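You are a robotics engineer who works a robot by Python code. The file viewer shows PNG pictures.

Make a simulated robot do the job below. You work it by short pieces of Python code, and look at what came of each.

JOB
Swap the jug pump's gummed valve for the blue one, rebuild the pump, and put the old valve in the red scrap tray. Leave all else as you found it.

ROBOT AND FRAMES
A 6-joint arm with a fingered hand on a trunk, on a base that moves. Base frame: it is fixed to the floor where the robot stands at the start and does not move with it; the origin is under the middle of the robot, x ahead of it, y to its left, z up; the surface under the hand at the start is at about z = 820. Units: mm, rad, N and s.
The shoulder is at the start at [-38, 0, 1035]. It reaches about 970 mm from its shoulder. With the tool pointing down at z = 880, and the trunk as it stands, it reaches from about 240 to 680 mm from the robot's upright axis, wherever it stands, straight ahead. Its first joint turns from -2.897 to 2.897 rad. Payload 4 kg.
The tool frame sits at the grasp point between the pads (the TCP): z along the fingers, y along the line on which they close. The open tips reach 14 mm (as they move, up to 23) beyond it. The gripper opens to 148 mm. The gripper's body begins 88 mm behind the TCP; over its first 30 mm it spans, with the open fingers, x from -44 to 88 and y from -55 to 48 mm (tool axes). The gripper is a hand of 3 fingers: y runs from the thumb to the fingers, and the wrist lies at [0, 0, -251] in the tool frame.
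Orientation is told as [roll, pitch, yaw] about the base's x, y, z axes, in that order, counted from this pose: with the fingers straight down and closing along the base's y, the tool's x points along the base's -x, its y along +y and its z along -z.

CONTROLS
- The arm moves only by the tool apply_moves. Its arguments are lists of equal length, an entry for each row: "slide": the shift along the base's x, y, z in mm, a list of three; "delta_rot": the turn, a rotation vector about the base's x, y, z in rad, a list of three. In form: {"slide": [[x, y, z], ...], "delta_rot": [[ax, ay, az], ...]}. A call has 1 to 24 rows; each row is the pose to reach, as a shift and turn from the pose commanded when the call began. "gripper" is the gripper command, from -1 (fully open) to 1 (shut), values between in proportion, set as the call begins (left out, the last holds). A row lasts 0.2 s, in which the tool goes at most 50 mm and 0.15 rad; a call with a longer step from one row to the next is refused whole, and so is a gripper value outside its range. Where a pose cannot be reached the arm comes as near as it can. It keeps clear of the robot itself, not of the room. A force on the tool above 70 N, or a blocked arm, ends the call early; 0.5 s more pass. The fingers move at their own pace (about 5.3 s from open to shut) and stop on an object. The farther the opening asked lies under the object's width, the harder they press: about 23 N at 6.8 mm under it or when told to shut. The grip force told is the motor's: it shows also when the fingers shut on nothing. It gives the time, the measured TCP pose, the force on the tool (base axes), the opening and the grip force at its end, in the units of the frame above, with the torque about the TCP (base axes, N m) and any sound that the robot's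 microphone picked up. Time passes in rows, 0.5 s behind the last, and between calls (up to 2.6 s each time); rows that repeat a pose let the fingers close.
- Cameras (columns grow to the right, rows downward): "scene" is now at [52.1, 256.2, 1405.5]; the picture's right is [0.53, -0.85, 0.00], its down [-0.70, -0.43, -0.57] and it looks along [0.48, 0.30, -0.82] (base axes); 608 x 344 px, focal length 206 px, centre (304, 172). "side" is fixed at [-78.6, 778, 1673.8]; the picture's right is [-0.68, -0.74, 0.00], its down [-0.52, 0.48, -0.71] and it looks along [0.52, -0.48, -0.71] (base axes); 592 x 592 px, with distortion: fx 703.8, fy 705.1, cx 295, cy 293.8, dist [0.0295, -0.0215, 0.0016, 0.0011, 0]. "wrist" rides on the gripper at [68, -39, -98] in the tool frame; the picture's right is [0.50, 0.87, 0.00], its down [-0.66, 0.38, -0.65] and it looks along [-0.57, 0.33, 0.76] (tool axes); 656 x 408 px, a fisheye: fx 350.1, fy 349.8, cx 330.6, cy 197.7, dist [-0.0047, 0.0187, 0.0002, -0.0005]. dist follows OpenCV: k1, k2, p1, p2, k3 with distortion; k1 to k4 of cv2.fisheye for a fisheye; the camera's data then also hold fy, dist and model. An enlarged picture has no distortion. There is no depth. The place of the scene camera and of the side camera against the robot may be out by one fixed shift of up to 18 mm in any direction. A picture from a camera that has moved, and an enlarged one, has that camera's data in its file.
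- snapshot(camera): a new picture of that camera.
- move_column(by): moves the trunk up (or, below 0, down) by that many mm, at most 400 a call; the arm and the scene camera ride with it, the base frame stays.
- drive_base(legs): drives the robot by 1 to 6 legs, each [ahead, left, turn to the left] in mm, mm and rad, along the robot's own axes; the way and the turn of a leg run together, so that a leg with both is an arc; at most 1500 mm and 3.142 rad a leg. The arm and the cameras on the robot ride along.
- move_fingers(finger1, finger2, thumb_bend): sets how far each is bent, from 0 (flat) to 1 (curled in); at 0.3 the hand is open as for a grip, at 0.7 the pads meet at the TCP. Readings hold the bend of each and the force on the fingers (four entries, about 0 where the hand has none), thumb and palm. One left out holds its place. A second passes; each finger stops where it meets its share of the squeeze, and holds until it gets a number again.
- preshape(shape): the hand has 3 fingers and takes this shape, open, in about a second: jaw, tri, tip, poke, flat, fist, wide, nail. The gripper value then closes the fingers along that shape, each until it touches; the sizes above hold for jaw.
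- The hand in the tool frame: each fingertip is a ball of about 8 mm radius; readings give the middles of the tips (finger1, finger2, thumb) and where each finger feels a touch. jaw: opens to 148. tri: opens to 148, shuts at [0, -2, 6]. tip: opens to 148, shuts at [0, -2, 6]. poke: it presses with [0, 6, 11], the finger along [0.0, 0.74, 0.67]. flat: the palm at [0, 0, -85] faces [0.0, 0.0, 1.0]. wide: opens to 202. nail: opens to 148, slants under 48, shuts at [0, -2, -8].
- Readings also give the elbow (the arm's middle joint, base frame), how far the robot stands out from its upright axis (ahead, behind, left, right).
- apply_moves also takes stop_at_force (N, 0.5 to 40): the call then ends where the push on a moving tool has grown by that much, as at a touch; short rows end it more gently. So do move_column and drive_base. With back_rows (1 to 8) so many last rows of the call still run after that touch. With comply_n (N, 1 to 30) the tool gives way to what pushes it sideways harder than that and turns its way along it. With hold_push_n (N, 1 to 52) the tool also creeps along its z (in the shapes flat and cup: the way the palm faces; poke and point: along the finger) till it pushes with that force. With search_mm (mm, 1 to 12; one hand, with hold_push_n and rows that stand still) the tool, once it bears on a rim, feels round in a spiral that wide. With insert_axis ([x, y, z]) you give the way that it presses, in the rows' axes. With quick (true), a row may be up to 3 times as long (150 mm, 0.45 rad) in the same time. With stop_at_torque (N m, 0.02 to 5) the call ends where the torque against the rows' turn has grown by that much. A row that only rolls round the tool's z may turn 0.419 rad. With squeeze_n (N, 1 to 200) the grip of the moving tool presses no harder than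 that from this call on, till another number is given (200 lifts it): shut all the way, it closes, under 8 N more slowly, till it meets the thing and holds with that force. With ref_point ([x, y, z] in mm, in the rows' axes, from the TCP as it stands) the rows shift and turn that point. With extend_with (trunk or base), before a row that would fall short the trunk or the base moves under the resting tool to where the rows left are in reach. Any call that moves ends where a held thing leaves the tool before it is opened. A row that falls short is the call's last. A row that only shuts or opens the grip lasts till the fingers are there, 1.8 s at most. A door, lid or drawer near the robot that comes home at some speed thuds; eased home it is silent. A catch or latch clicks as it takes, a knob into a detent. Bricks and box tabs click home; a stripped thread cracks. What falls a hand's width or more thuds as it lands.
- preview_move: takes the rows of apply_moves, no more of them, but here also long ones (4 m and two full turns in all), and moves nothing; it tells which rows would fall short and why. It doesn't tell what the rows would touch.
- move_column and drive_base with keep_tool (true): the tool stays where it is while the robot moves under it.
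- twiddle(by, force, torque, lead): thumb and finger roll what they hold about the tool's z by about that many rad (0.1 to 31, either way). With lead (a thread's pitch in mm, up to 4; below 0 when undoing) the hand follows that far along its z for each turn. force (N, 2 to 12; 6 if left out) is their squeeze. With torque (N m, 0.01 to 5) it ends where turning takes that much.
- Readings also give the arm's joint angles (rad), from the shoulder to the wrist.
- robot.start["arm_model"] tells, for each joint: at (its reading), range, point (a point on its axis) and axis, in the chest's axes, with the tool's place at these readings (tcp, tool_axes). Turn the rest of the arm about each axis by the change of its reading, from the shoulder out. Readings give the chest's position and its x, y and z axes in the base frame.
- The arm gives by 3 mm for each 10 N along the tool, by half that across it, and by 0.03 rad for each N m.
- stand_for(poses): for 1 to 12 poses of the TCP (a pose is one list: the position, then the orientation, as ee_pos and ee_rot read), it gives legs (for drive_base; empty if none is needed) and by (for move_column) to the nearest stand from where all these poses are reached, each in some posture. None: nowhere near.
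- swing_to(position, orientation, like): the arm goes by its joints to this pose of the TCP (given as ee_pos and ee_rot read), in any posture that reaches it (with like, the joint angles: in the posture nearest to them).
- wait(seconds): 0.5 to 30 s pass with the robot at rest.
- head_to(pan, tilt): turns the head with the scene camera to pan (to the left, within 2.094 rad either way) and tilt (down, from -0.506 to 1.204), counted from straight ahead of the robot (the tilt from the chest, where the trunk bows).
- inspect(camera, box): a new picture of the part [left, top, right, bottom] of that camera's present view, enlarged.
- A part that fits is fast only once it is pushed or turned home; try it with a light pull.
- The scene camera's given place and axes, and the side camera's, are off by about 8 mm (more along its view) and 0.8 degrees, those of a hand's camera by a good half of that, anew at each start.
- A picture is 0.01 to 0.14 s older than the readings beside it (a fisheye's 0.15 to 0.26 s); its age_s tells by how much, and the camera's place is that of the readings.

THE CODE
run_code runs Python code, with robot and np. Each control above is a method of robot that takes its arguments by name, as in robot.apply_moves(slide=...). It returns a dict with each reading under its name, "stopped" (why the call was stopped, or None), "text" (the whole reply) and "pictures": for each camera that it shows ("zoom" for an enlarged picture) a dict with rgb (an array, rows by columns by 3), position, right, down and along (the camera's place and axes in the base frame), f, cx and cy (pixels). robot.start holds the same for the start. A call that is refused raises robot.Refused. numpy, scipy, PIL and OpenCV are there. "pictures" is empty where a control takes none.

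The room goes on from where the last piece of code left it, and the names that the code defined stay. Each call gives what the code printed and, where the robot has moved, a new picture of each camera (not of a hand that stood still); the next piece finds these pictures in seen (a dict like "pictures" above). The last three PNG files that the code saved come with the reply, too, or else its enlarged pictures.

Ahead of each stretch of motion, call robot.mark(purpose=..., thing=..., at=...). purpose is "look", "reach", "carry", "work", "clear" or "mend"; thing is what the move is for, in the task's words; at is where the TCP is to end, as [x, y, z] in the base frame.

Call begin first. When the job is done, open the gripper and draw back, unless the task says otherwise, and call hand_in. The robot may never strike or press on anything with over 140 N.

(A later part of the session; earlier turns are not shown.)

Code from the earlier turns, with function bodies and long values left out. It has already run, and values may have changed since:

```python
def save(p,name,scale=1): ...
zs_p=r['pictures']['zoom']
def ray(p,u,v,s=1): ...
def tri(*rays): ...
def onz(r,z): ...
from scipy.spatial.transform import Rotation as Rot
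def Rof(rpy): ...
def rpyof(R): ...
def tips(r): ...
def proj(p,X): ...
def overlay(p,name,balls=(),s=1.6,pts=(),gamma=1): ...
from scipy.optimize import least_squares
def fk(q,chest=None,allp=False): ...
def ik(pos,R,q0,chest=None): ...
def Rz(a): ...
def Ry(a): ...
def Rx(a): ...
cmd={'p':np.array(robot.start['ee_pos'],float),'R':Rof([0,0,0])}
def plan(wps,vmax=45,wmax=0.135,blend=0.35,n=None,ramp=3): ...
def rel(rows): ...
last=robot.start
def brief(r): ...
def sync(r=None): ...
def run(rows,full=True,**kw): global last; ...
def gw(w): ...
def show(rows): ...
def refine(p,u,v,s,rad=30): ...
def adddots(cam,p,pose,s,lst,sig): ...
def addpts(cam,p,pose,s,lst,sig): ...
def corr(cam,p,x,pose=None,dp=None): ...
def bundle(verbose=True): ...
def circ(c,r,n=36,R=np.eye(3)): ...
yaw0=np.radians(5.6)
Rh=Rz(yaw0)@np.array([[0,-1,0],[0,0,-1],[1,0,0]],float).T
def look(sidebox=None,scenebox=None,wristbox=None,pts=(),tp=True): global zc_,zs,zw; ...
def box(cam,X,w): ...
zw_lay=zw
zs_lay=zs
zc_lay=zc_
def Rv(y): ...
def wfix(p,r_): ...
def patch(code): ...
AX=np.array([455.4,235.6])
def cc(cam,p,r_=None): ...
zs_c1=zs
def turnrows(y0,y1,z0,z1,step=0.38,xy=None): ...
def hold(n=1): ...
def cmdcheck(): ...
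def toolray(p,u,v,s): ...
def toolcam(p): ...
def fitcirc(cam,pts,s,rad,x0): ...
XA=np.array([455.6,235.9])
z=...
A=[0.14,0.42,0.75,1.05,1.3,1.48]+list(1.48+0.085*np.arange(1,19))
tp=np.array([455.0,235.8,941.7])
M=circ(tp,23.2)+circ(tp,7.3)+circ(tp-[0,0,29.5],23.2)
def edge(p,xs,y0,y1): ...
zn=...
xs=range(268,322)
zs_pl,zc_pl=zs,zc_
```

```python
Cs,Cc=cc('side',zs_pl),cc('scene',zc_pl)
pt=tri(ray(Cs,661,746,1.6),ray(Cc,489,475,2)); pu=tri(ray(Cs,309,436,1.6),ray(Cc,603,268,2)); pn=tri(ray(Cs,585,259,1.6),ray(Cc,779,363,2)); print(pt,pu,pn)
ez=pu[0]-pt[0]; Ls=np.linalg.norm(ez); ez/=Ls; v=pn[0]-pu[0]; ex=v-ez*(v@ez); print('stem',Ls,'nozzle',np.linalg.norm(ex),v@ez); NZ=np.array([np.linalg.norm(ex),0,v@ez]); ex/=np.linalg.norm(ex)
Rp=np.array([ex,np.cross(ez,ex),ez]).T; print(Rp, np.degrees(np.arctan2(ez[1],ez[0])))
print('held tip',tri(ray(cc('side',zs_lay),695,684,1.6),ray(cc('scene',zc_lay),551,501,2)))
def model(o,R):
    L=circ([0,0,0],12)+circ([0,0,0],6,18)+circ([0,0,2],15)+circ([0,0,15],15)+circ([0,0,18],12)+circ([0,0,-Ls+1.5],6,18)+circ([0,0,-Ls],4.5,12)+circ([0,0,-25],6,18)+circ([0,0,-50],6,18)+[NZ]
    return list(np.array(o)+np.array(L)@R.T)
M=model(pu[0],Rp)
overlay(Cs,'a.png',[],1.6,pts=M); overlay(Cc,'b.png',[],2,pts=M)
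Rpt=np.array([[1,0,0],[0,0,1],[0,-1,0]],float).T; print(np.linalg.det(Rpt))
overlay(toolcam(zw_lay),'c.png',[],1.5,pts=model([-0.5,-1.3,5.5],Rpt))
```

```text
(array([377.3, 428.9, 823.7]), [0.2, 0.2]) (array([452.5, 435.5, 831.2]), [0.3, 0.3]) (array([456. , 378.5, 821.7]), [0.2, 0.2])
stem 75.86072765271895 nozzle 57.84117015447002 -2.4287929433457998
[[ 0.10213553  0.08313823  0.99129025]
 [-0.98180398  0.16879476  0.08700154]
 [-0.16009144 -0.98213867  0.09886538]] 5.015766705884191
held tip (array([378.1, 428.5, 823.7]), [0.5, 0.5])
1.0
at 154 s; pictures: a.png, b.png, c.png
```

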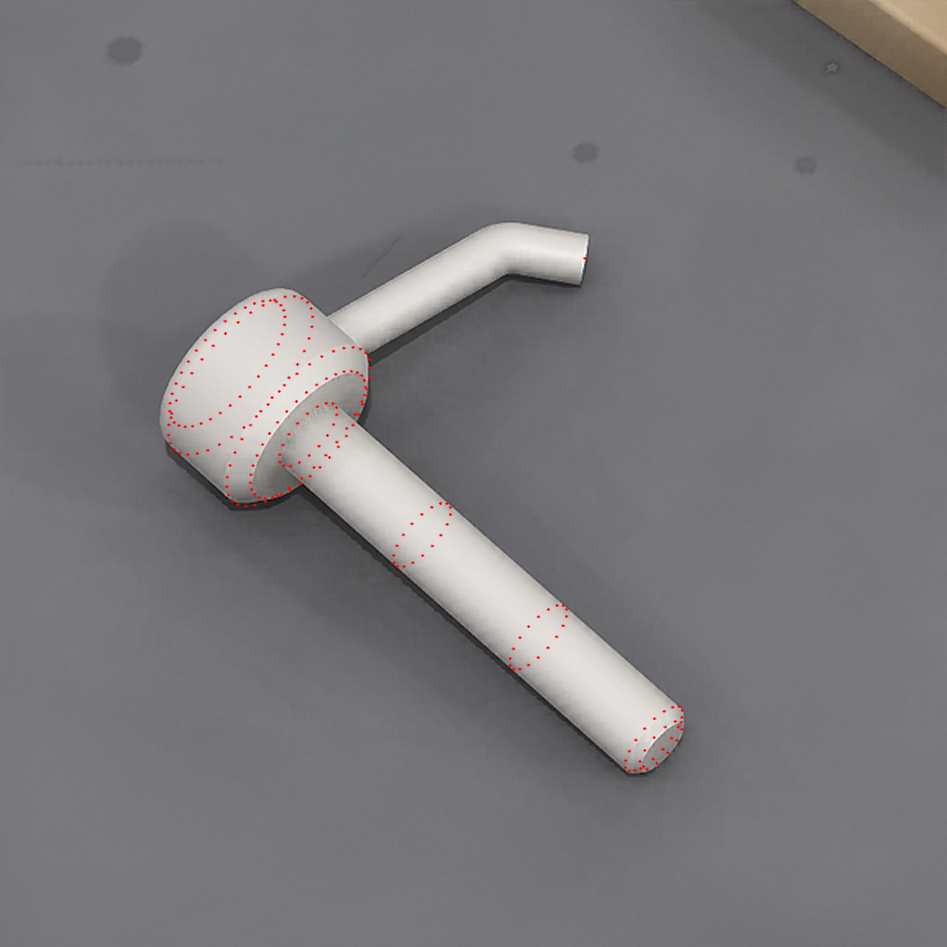

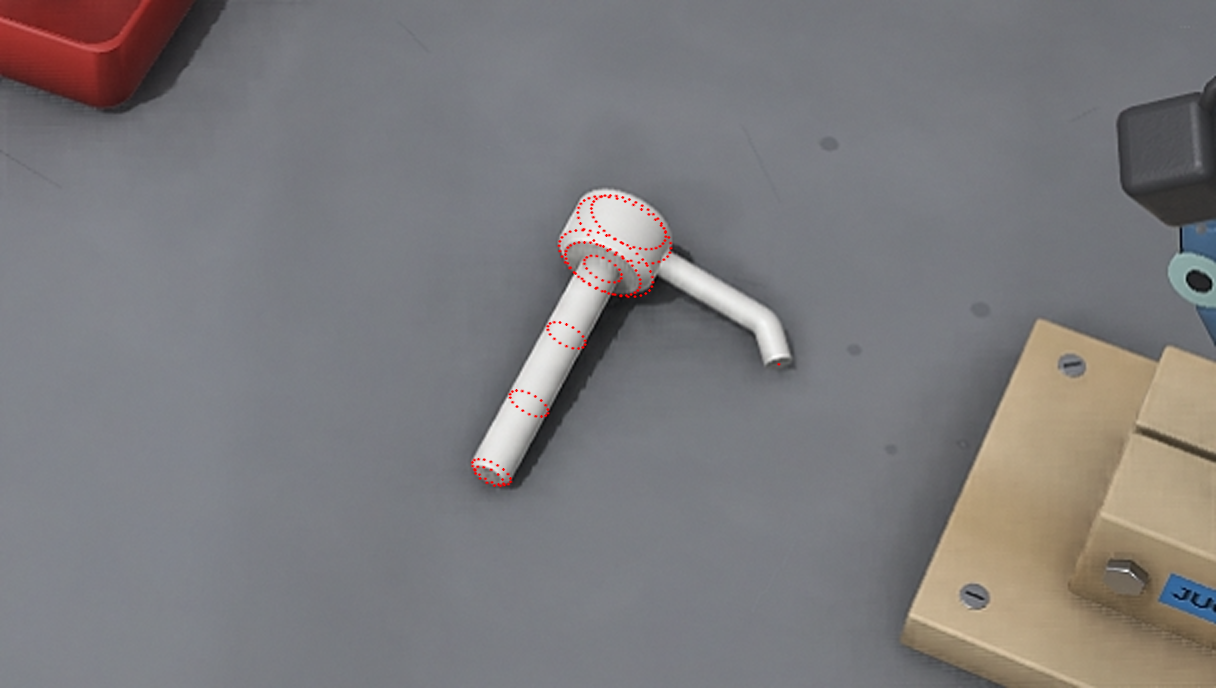

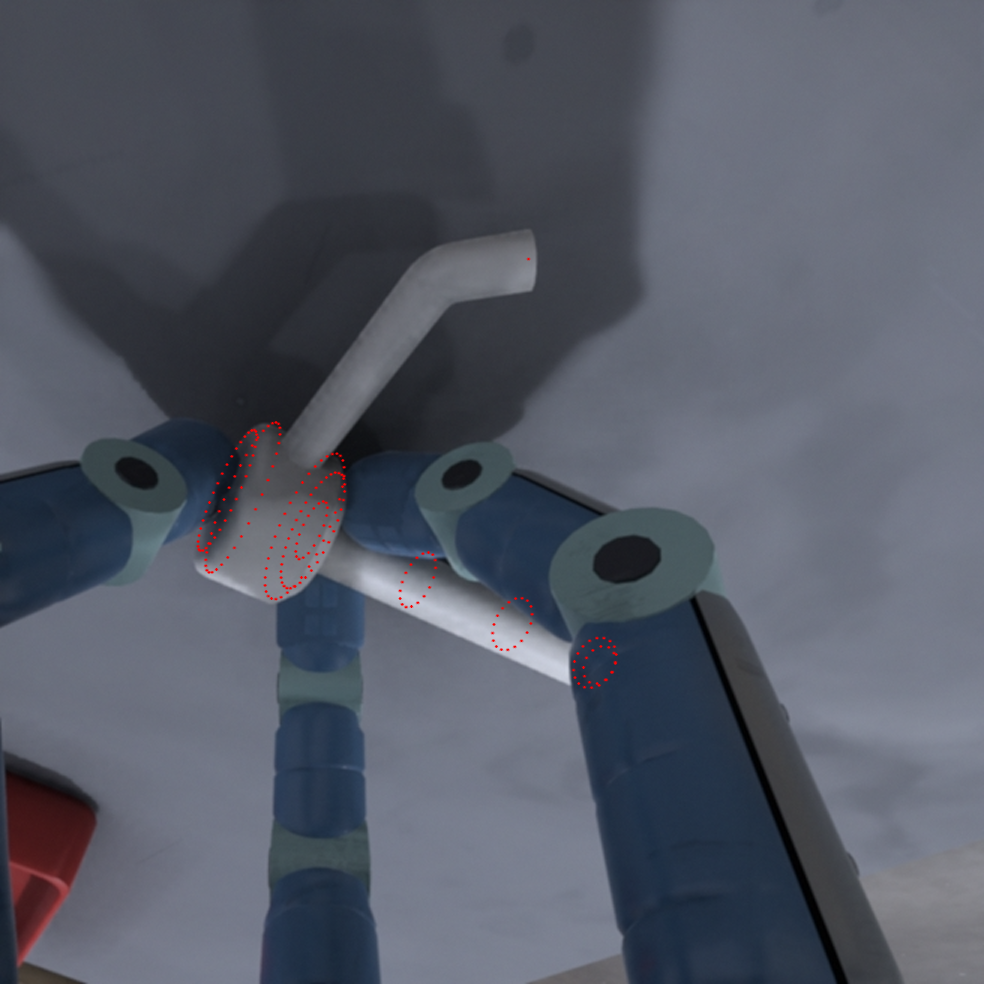

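```python
yp=np.radians(5.0)
Rg=Rz(yp)@Rx(np.radians(2))@Ry(np.radians(90-5.9))@Rz(-yaw0)@Rh
GP=pu[0]-Rg@np.array([-0.3,-0.6,5.6]); print(GP)
cmd['R']=Rof(last['ee_rot']); print(cmdcheck(),cmd['p'])
p=cmd['p'].copy()
robot.mark(purpose='clear',thing='collar',at=(p+[0,0,50]).tolist())
r=run(hold(),False,gripper=gw(56))
r=run([(p+[0,0,d],cmd['R']) for d in (5,15,30)],False)
robot.mark(purpose='reach',thing='pump head',at=(GP-30*Rg[:,2]).tolist())
rows=plan([(p+[0,25,65],Rv(-0.7)),([450,420,965],Rv(1.2)),(GP-70*Rg[:,2],Rg),(GP-30*Rg[:,2],Rg)],vmax=28,wmax=0.25,blend=0.5); print(len(rows))
r=run(rows+[rows[-1]],False,gripper=gw(48),quick=True)
look(box('side',[440,430,850],120),box('scene',[440,430,850],110),[200,0,580,340],pts=M)
```

```text
[451.37488811 434.90761913 836.69483468]
[454.5 235.  928.8] [454.7 234.4 930. ]
stopped None; t 155.6; ee_pos [454.9, 234.5, 929.9]; ee_rot [-0.004, 0.0, -1.152]; ft_force [-0.1, 0.1, 0.2]; ft_torque [-0.04, 0.0, 0.02]; grip_width 56.4; grasp_force 0.0; finger forces [0.1, 0.0, 0.0, 0.0, 0.0, 0.0]; fingertips [[31.1, 17.1, 6.3], [-31.3, 18.5, 6.5], [0.2, -35.8, 6.9]]; joint angles [-0.475, 0.401, 0.0, 1.56, -0.101, 1.021, 0.105]; 
stopped None; t 156.7; ee_pos [456.2, 235.7, 959.7]; ee_rot [-0.004, -0.002, -1.152]; ft_force [-1.4, -0.1, -1.0]; ft_torque [0.0, -0.02, 0.03]; grip_width 56.4; grasp_force 0.1; finger forces [0.0, 0.1, 0.0, 0.1, 0.0, 0.2]; fingertips [[30.6, 17.8, 6.2], [-31.3, 18.5, 6.5], [0.2, -35.8, 6.9]]; joint angles [-0.482, 0.374, 0.0, 1.515, -0.099, 1.094, 0.103]; 
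15
stopped None; t 160.1; ee_pos [447.6, 436.5, 864.3]; ee_rot [-0.093, -0.037, 1.651]; ft_force [0.2, -0.3, -1.0]; ft_torque [-0.01, 0.01, -0.01]; grip_width 47.8; grasp_force 0.1; finger forces [0.0, 0.0, 0.1, 0.1, 0.0, 0.1]; fingertips [[26.9, 16.3, 6.5], [-27.4, 16.2, 5.9], [0.7, -32.2, 6.5]]; joint angles [-0.766, 0.724, 0.0, 1.227, -0.19, 0.969, -2.367];
at 160 s; pictures: scene, wrist, side, a.png, b.png, c.png
```

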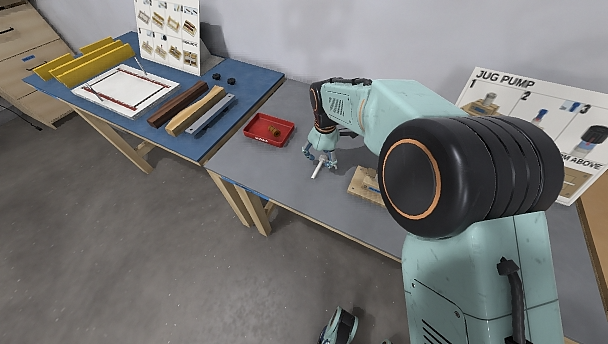

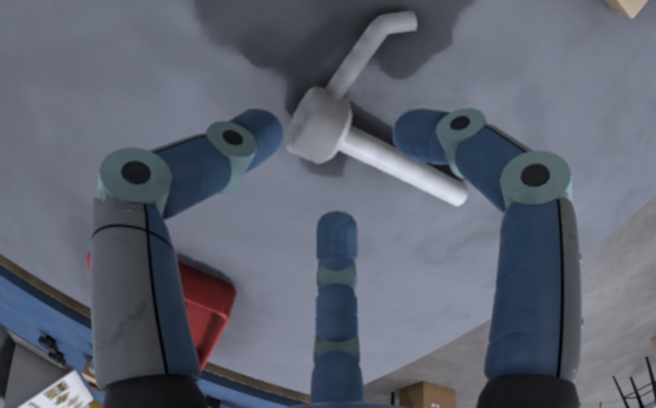

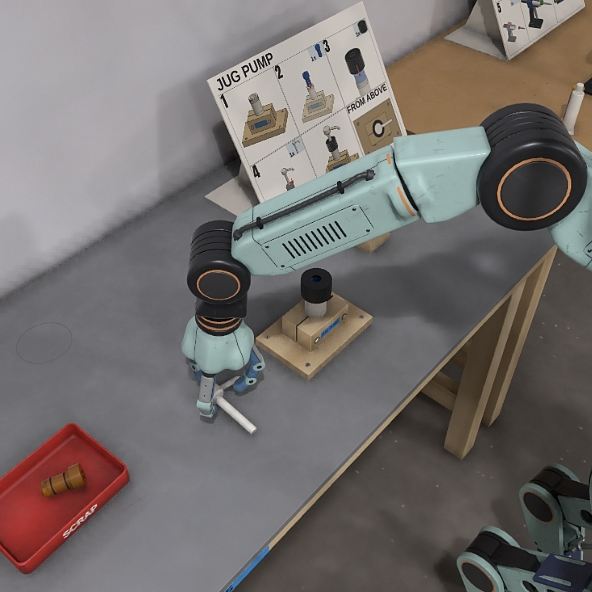

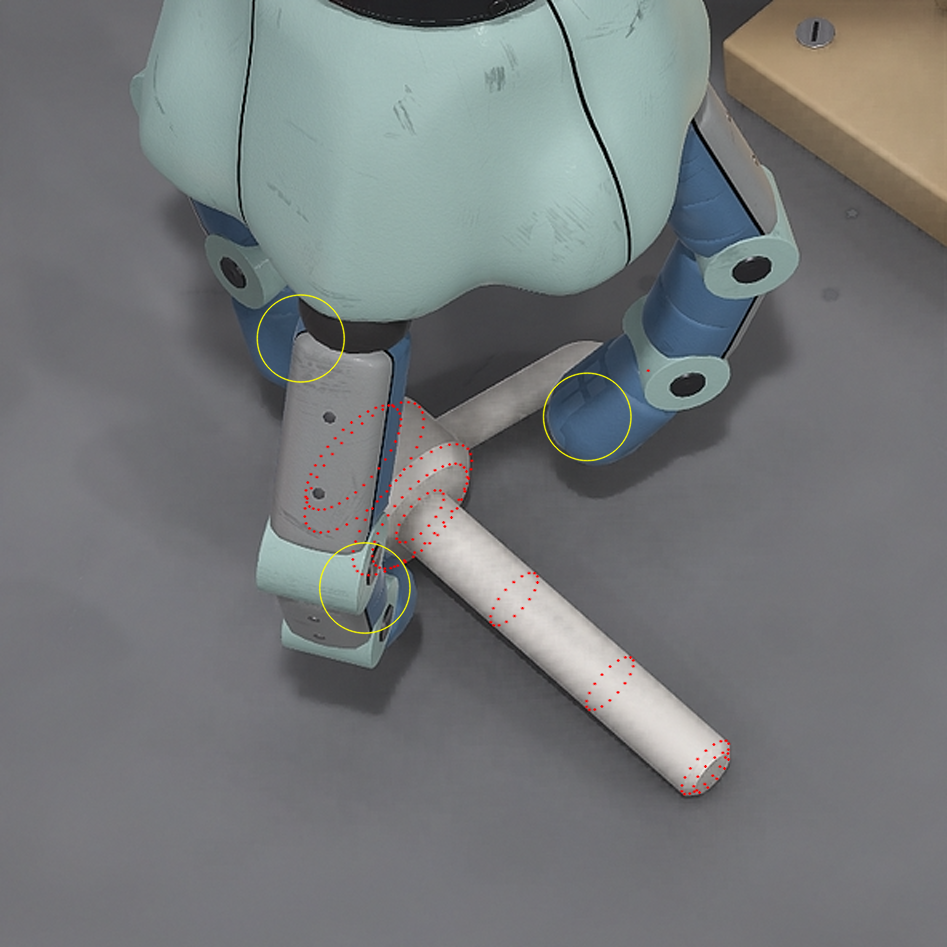

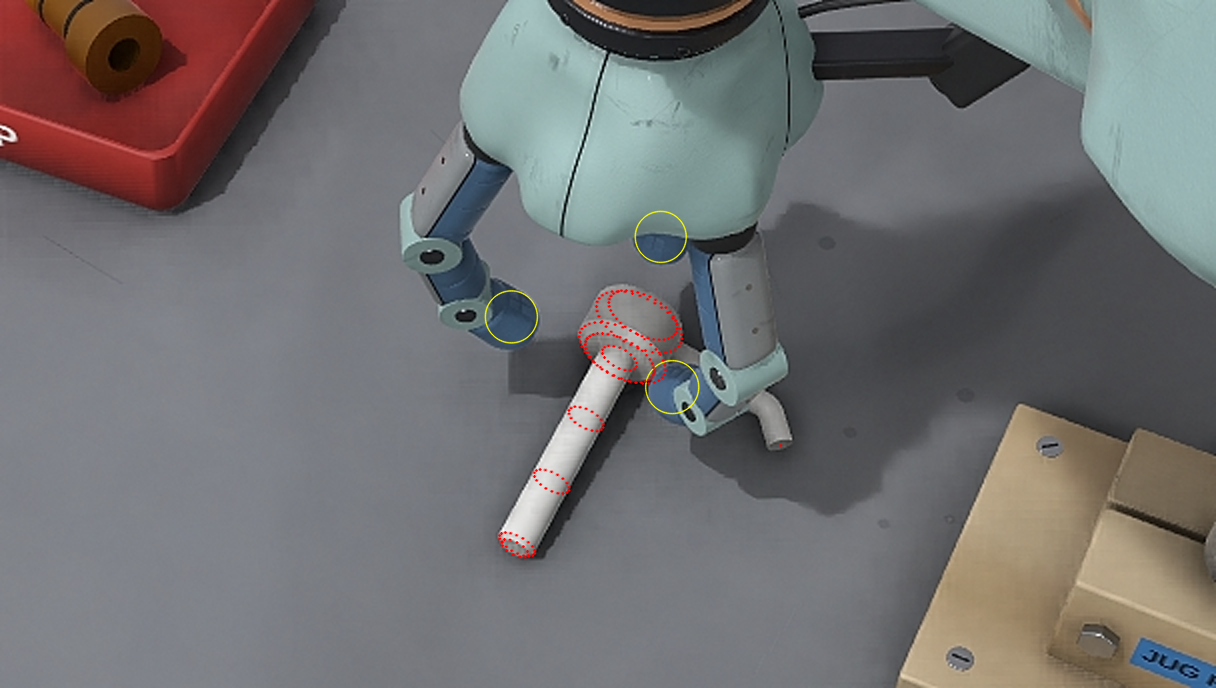

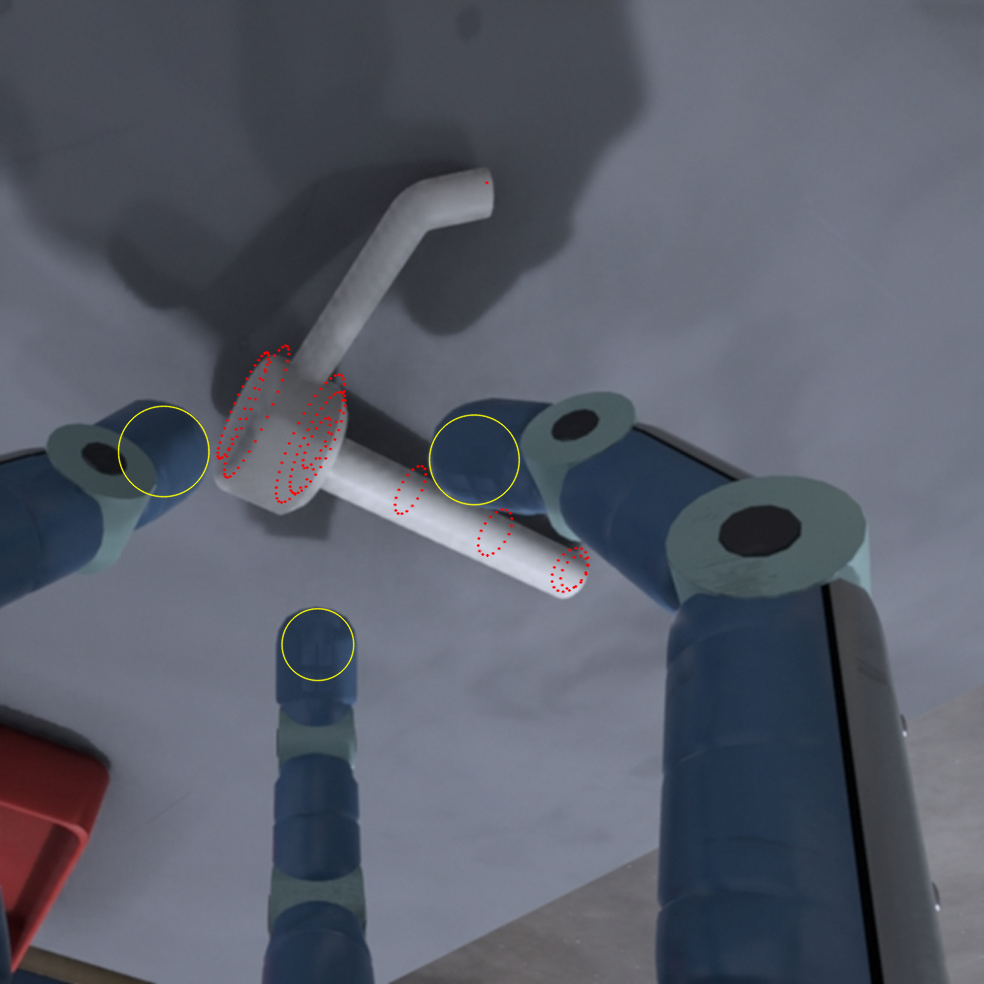

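```python
Rm=Rof(last['ee_rot']); o0=Rm.T@(pu[0]+[0,0,1.3]-np.array(last['ee_pos'])); Rt_=Rm.T@Rp
tc=toolcam(zw); obs=np.array([(489,193),(572,578),(318,452)],float); PP=np.array([NZ,[0,0,-Ls],[0,0,0]])
s_=least_squares(lambda x: np.r_[(((proj(tc,x+PP@Rt_.T)+.5)*1.5-.5-obs)/1.5).ravel(),(x-o0)/1.2],o0); print(o0,s_.x,s_.fun.round(1))
print('rot off',Rot.from_matrix(Rm@cmd['R'].T).as_rotvec())
cmd['R']=Rm
sh=Rm@s_.x-Rg@np.array([-0.3,-0.6,5.8]); GP2=cmd['p']+sh; print(sh,GP2)
robot.mark(purpose='reach',thing='pump head',at=GP2.tolist())
rows=plan([(GP2,Rg)],vmax=5,ramp=2)
r=run(rows,False,stop_at_force=3)
look(None,box('scene',[440,430,840],101),[200,0,580,340],tp=False)
overlay(toolcam(zw),'c.png',[],1.5,pts=model([-0.3,-0.6,5.8],Rg.T@Rp))
```

```text
[ 2.56474286 -1.83702556 32.03587725] [ 1.44287702 -0.6623933  32.41402523] [-0.8  0.1  1.5  0.4 -0.5 -0.7 -0.9  1.   0.3]
rot off [ 0.00125237  0.01010816 -0.00670419]
[  2.53296161  -0.55657844 -26.55011128] [450.92657568 433.04479605 839.96762953]
stopped None; t 161.8; ee_pos [449.6, 434.0, 838.2]; ee_rot [-0.106, -0.034, 1.651]; ft_force [-0.2, 0.0, -0.2]; ft_torque [0.01, -0.01, 0.01]; grip_width 47.8; grasp_force 0.0; finger forces [0.1, 0.0, 0.0, 0.0, 0.1, 0.0]; fingertips [[26.9, 16.3, 6.5], [-27.4, 16.2, 5.9], [0.7, -32.2, 6.5]]; joint angles [-0.759, 0.757, 0.0, 1.244, -0.209, 0.911, -2.354];
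at 162 s; pictures: scene, wrist, side, b.png, c.png
```

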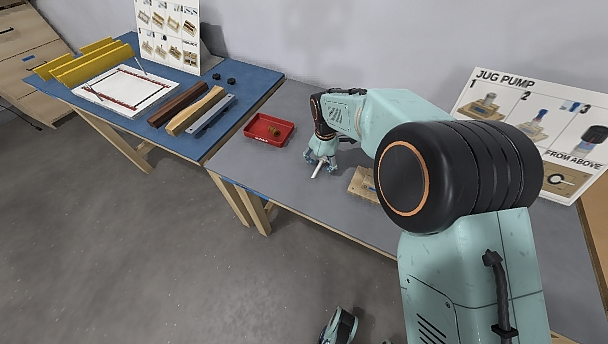

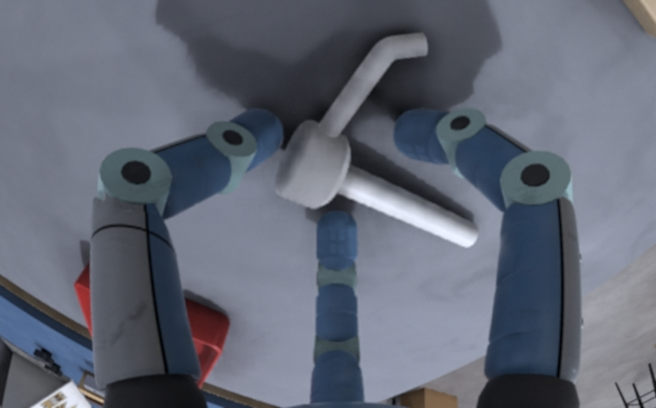

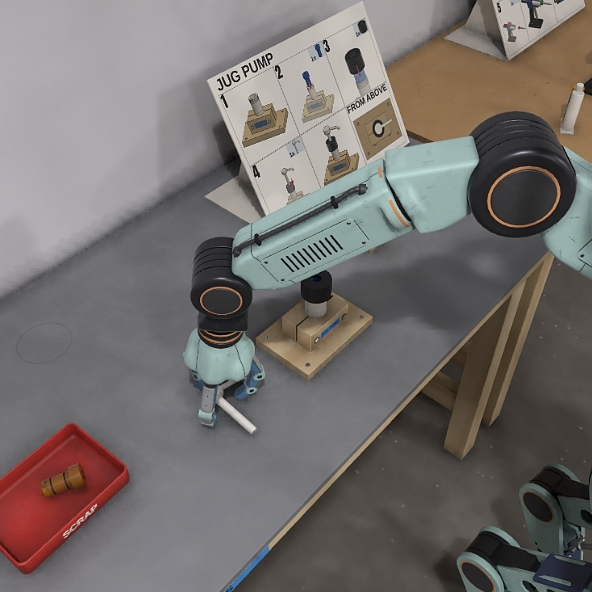

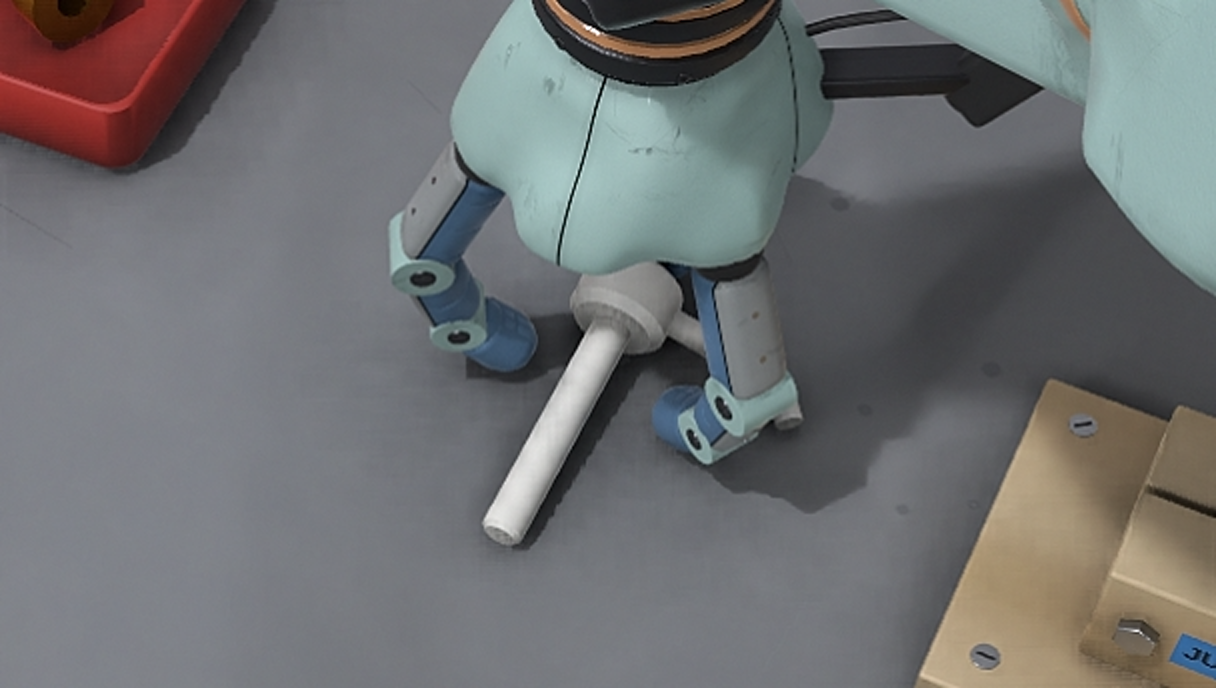

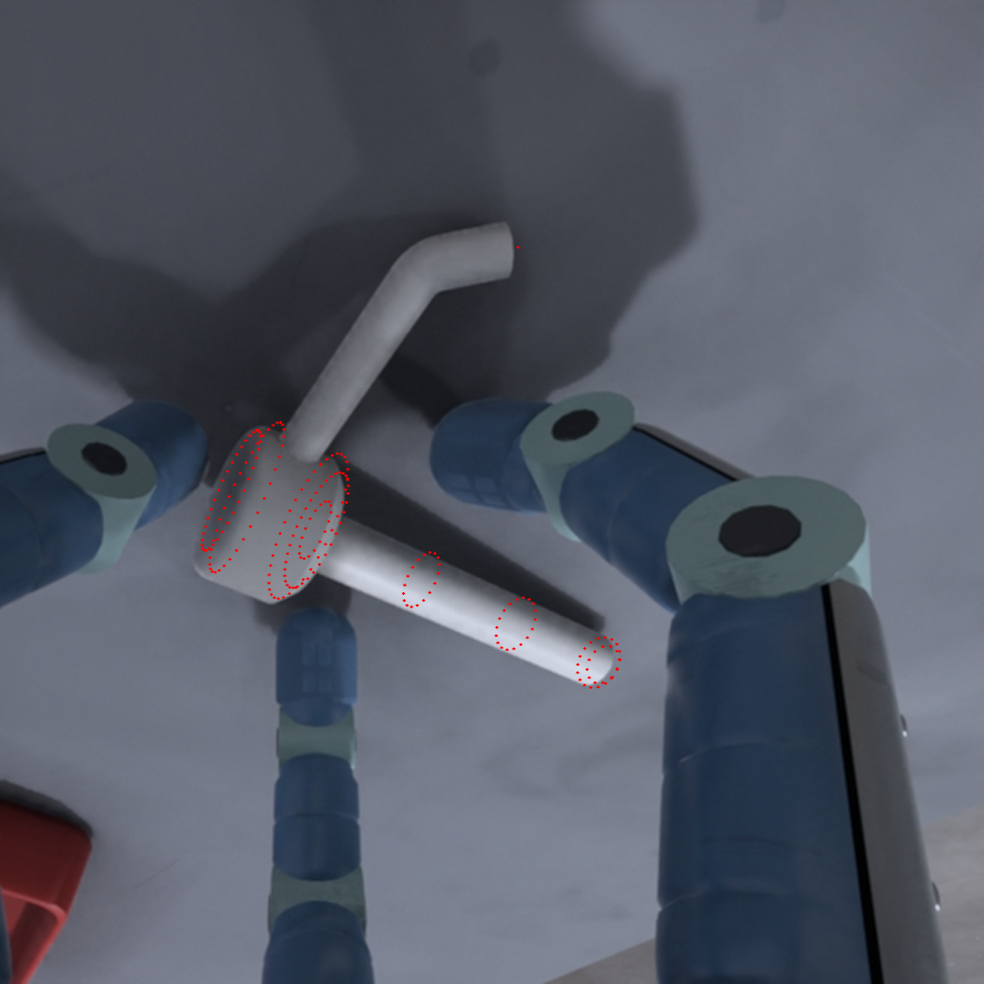

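```python
robot.mark(purpose='reach',thing='pump head',at=GP2.tolist())
last=robot.move_fingers(finger1=0.66,finger2=0.66,thumb_bend=0.585); brief(last); print(last['bend'])
last=robot.move_fingers(finger1=0.70,finger2=0.70,thumb_bend=0.63); print(last['text'])
look(None,box('scene',[440,430,840],101),[200,0,580,340],tp=False)
overlay(toolcam(zw),'c.png',[],1.5,pts=model([-0.3,-0.6,5.8],Rg.T@Rp))
```

```text
stopped None; t 163.1; ee_pos [451.0, 433.7, 839.9]; ee_rot [-0.106, -0.034, 1.651]; ft_force [-0.2, -1.2, 0.8]; ft_torque [-0.01, 0.02, -0.01]; grip_width 24.6; grasp_force 0.6; finger forces [1.4, 0.6, 0.0, 0.1, 0.0, 0.0]; fingertips [[11.0, 8.6, 8.5], [-13.5, 7.6, 6.7], [-0.1, -30.3, 5.5]]; joint angles [-0.759, 0.756, 0.0, 1.244, -0.209, 0.913, -2.354]; 
[0.66, 0.65, 0.58]
t: 164.5
ee_pos: [450.7, 434.0, 840.0]
ee_rot: [-0.103, -0.035, 1.651]
ft_force: [-1.2, 0.0, 1.4]
mean force: [0.22, 0.31, 1.85]
ft_torque: [0.03, -0.03, 0.02]
grip_width: 16.5
grasp_force: 7.9
shape: fingers
bend: [0.68, 0.65, 0.6]
finger forces: [6.6, 4.4, 0.0, 0.0, 4.7, 0.0]
fingertips: [[10.1, 3.9, 7.0], [-11.7, 8.6, 8.9], [-0.1, -25.6, 5.4]]
touch: [[7.5, 2.3, 5.4], [-9.5, 8.3, 9.8], [0.9, -19.6, 5.9]]
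joint angles: [-0.759, 0.756, 0.0, 1.246, -0.208, 0.911, -2.356]
elbow: [211.7, 197.4, 1240.2]
trunk travel left (down, up): [-186.0, 131.0]
robot x, y, heading: [-0.1, -0.4, 0.001]
stands out: [515.0, 311.0, 482.0, 260.0]
chest position: [-67.4, 0.9, 1041.8]
chest axes: [[0.983, 0.0001, -0.1836], [-0.0001, 1.0, 0.0], [0.1836, 0.0, 0.983]]
head pan, tilt: [0.553, 0.965]
at 164 s; pictures: scene, wrist, side, b.png, c.png
```

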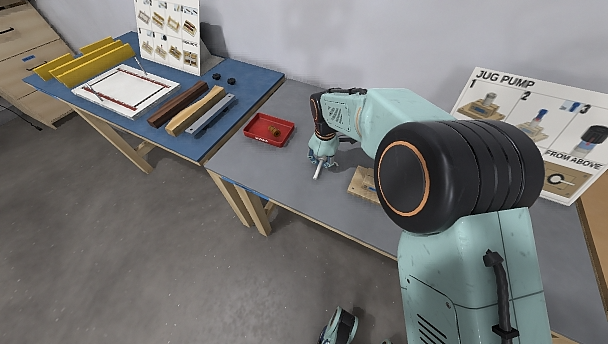

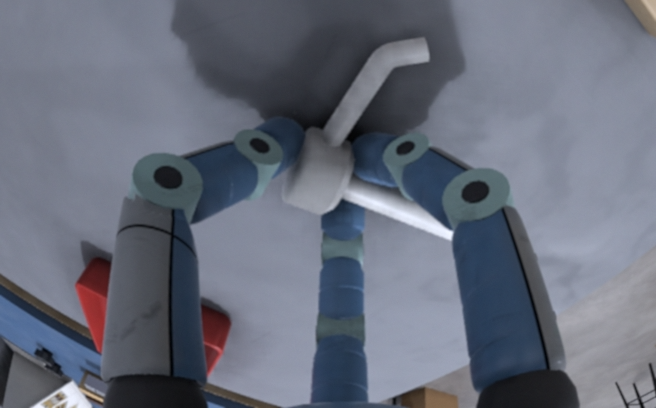

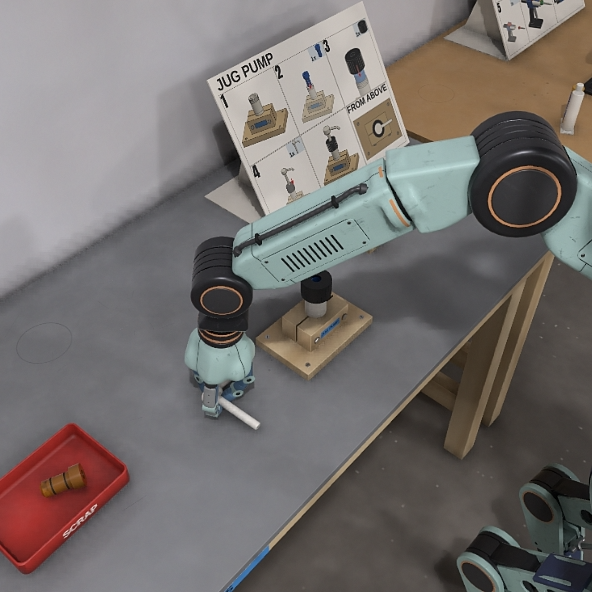

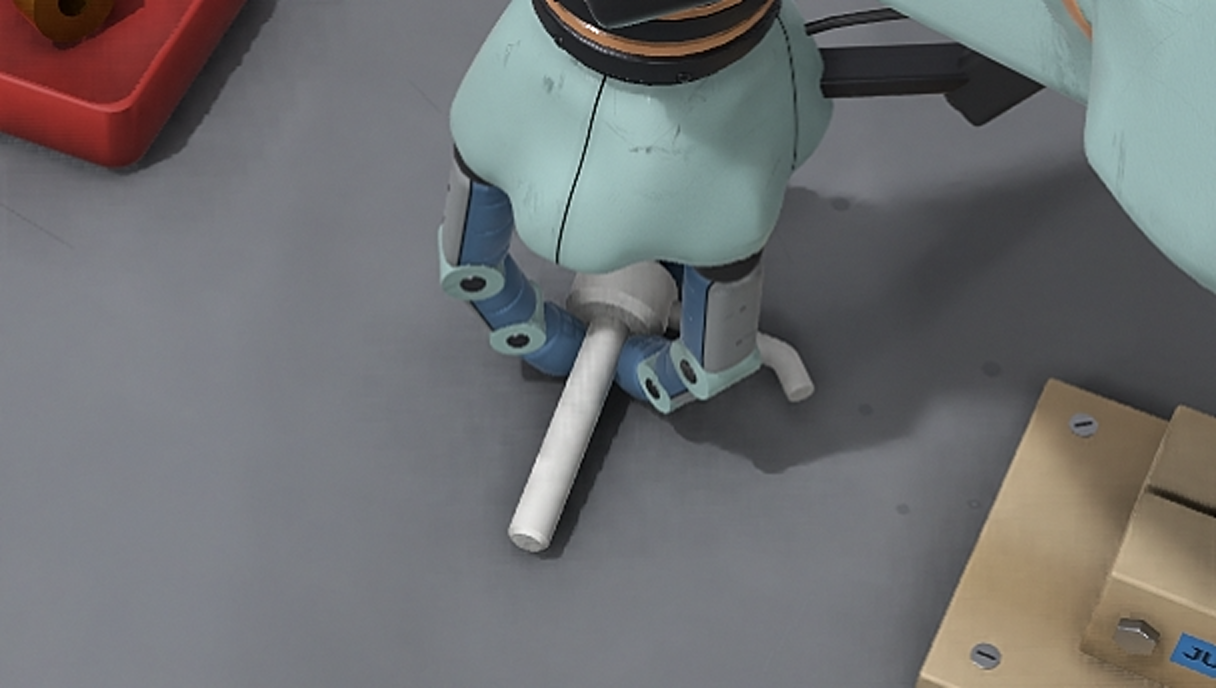

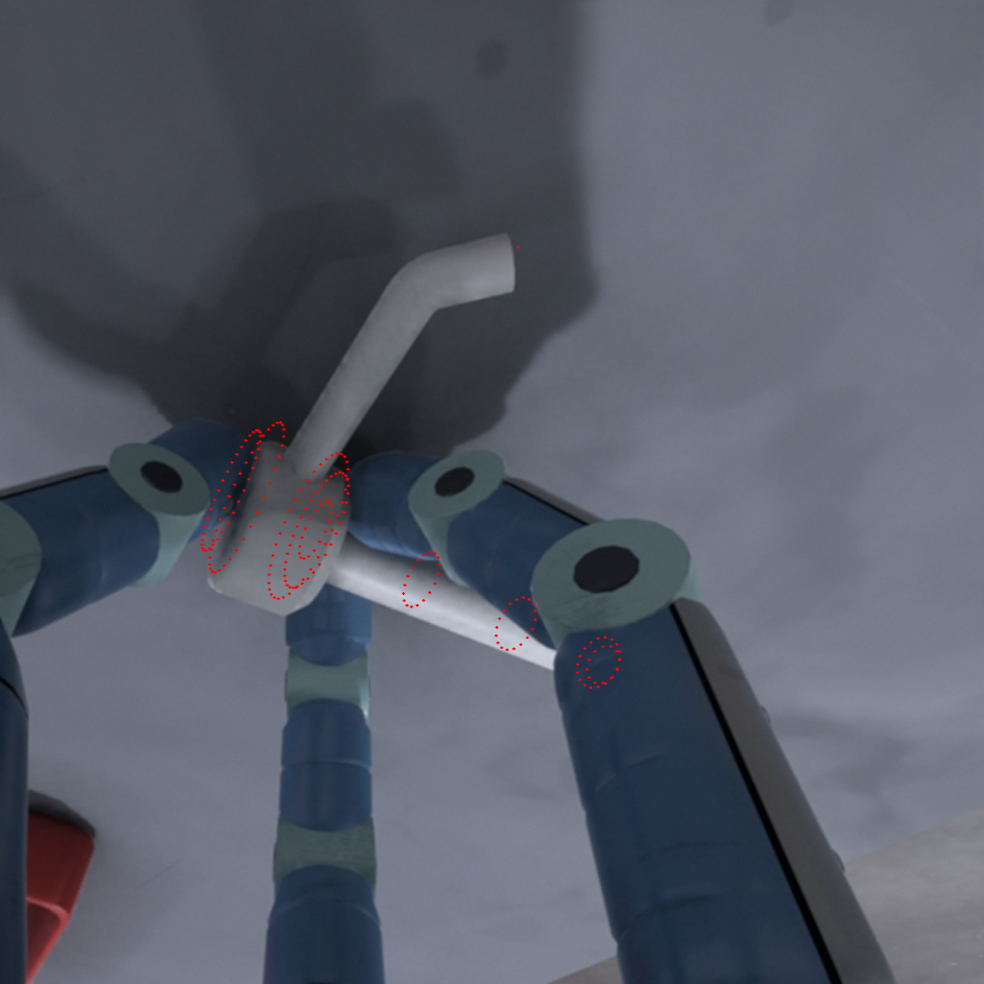

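```python
r=run(hold(2),gripper=1,squeeze_n=14)
look(box('side',[430,420,835],99),box('scene',[440,430,840],101),[200,0,580,340],tp=False)
overlay(toolcam(zw),'c.png',[],1.5,pts=model([-0.3,-0.6,5.8],Rg.T@Rp))
```

```text
t: 165.4
ee_pos: [450.8, 433.9, 839.7]
ee_rot: [-0.106, -0.033, 1.652]
ft_force: [0.2, -0.5, 1.0]
mean force: [-0.14, 0.14, 0.2]
ft_torque: [-0.02, 0.02, -0.04]
grip_width: 19.6
grasp_force: 13.9
shape: jaw
bend: [0.69, 0.67, 0.6]
finger forces: [16.1, 13.9, 0.0, 0.1, 13.7, 0.0]
fingertips: [[7.9, 4.0, 5.6], [-10.5, 6.2, 6.8], [0.3, -24.9, 5.2]]
touch: [[5.1, 2.1, 5.6], [-8.3, 4.1, 4.8], [0.8, -19.6, 4.3]]
joint angles: [-0.759, 0.756, 0.0, 1.248, -0.209, 0.911, -2.354]
elbow: [211.7, 197.4, 1240.2]
joints allow a turn about the tool's z of: [5.236, -0.524]
trunk travel left (down, up): [-186.0, 131.0]
robot x, y, heading: [-0.1, -0.4, 0.001]
stands out: [515.0, 311.0, 482.0, 260.0]
chest position: [-67.2, 0.9, 1041.8]
chest axes: [[0.983, 0.0, -0.1837], [0.0, 1.0, 0.0], [0.1837, 0.0, 0.983]]
head pan, tilt: [0.553, 0.965]
at 165 s; pictures: scene, wrist, side, a.png, b.png, c.png
```

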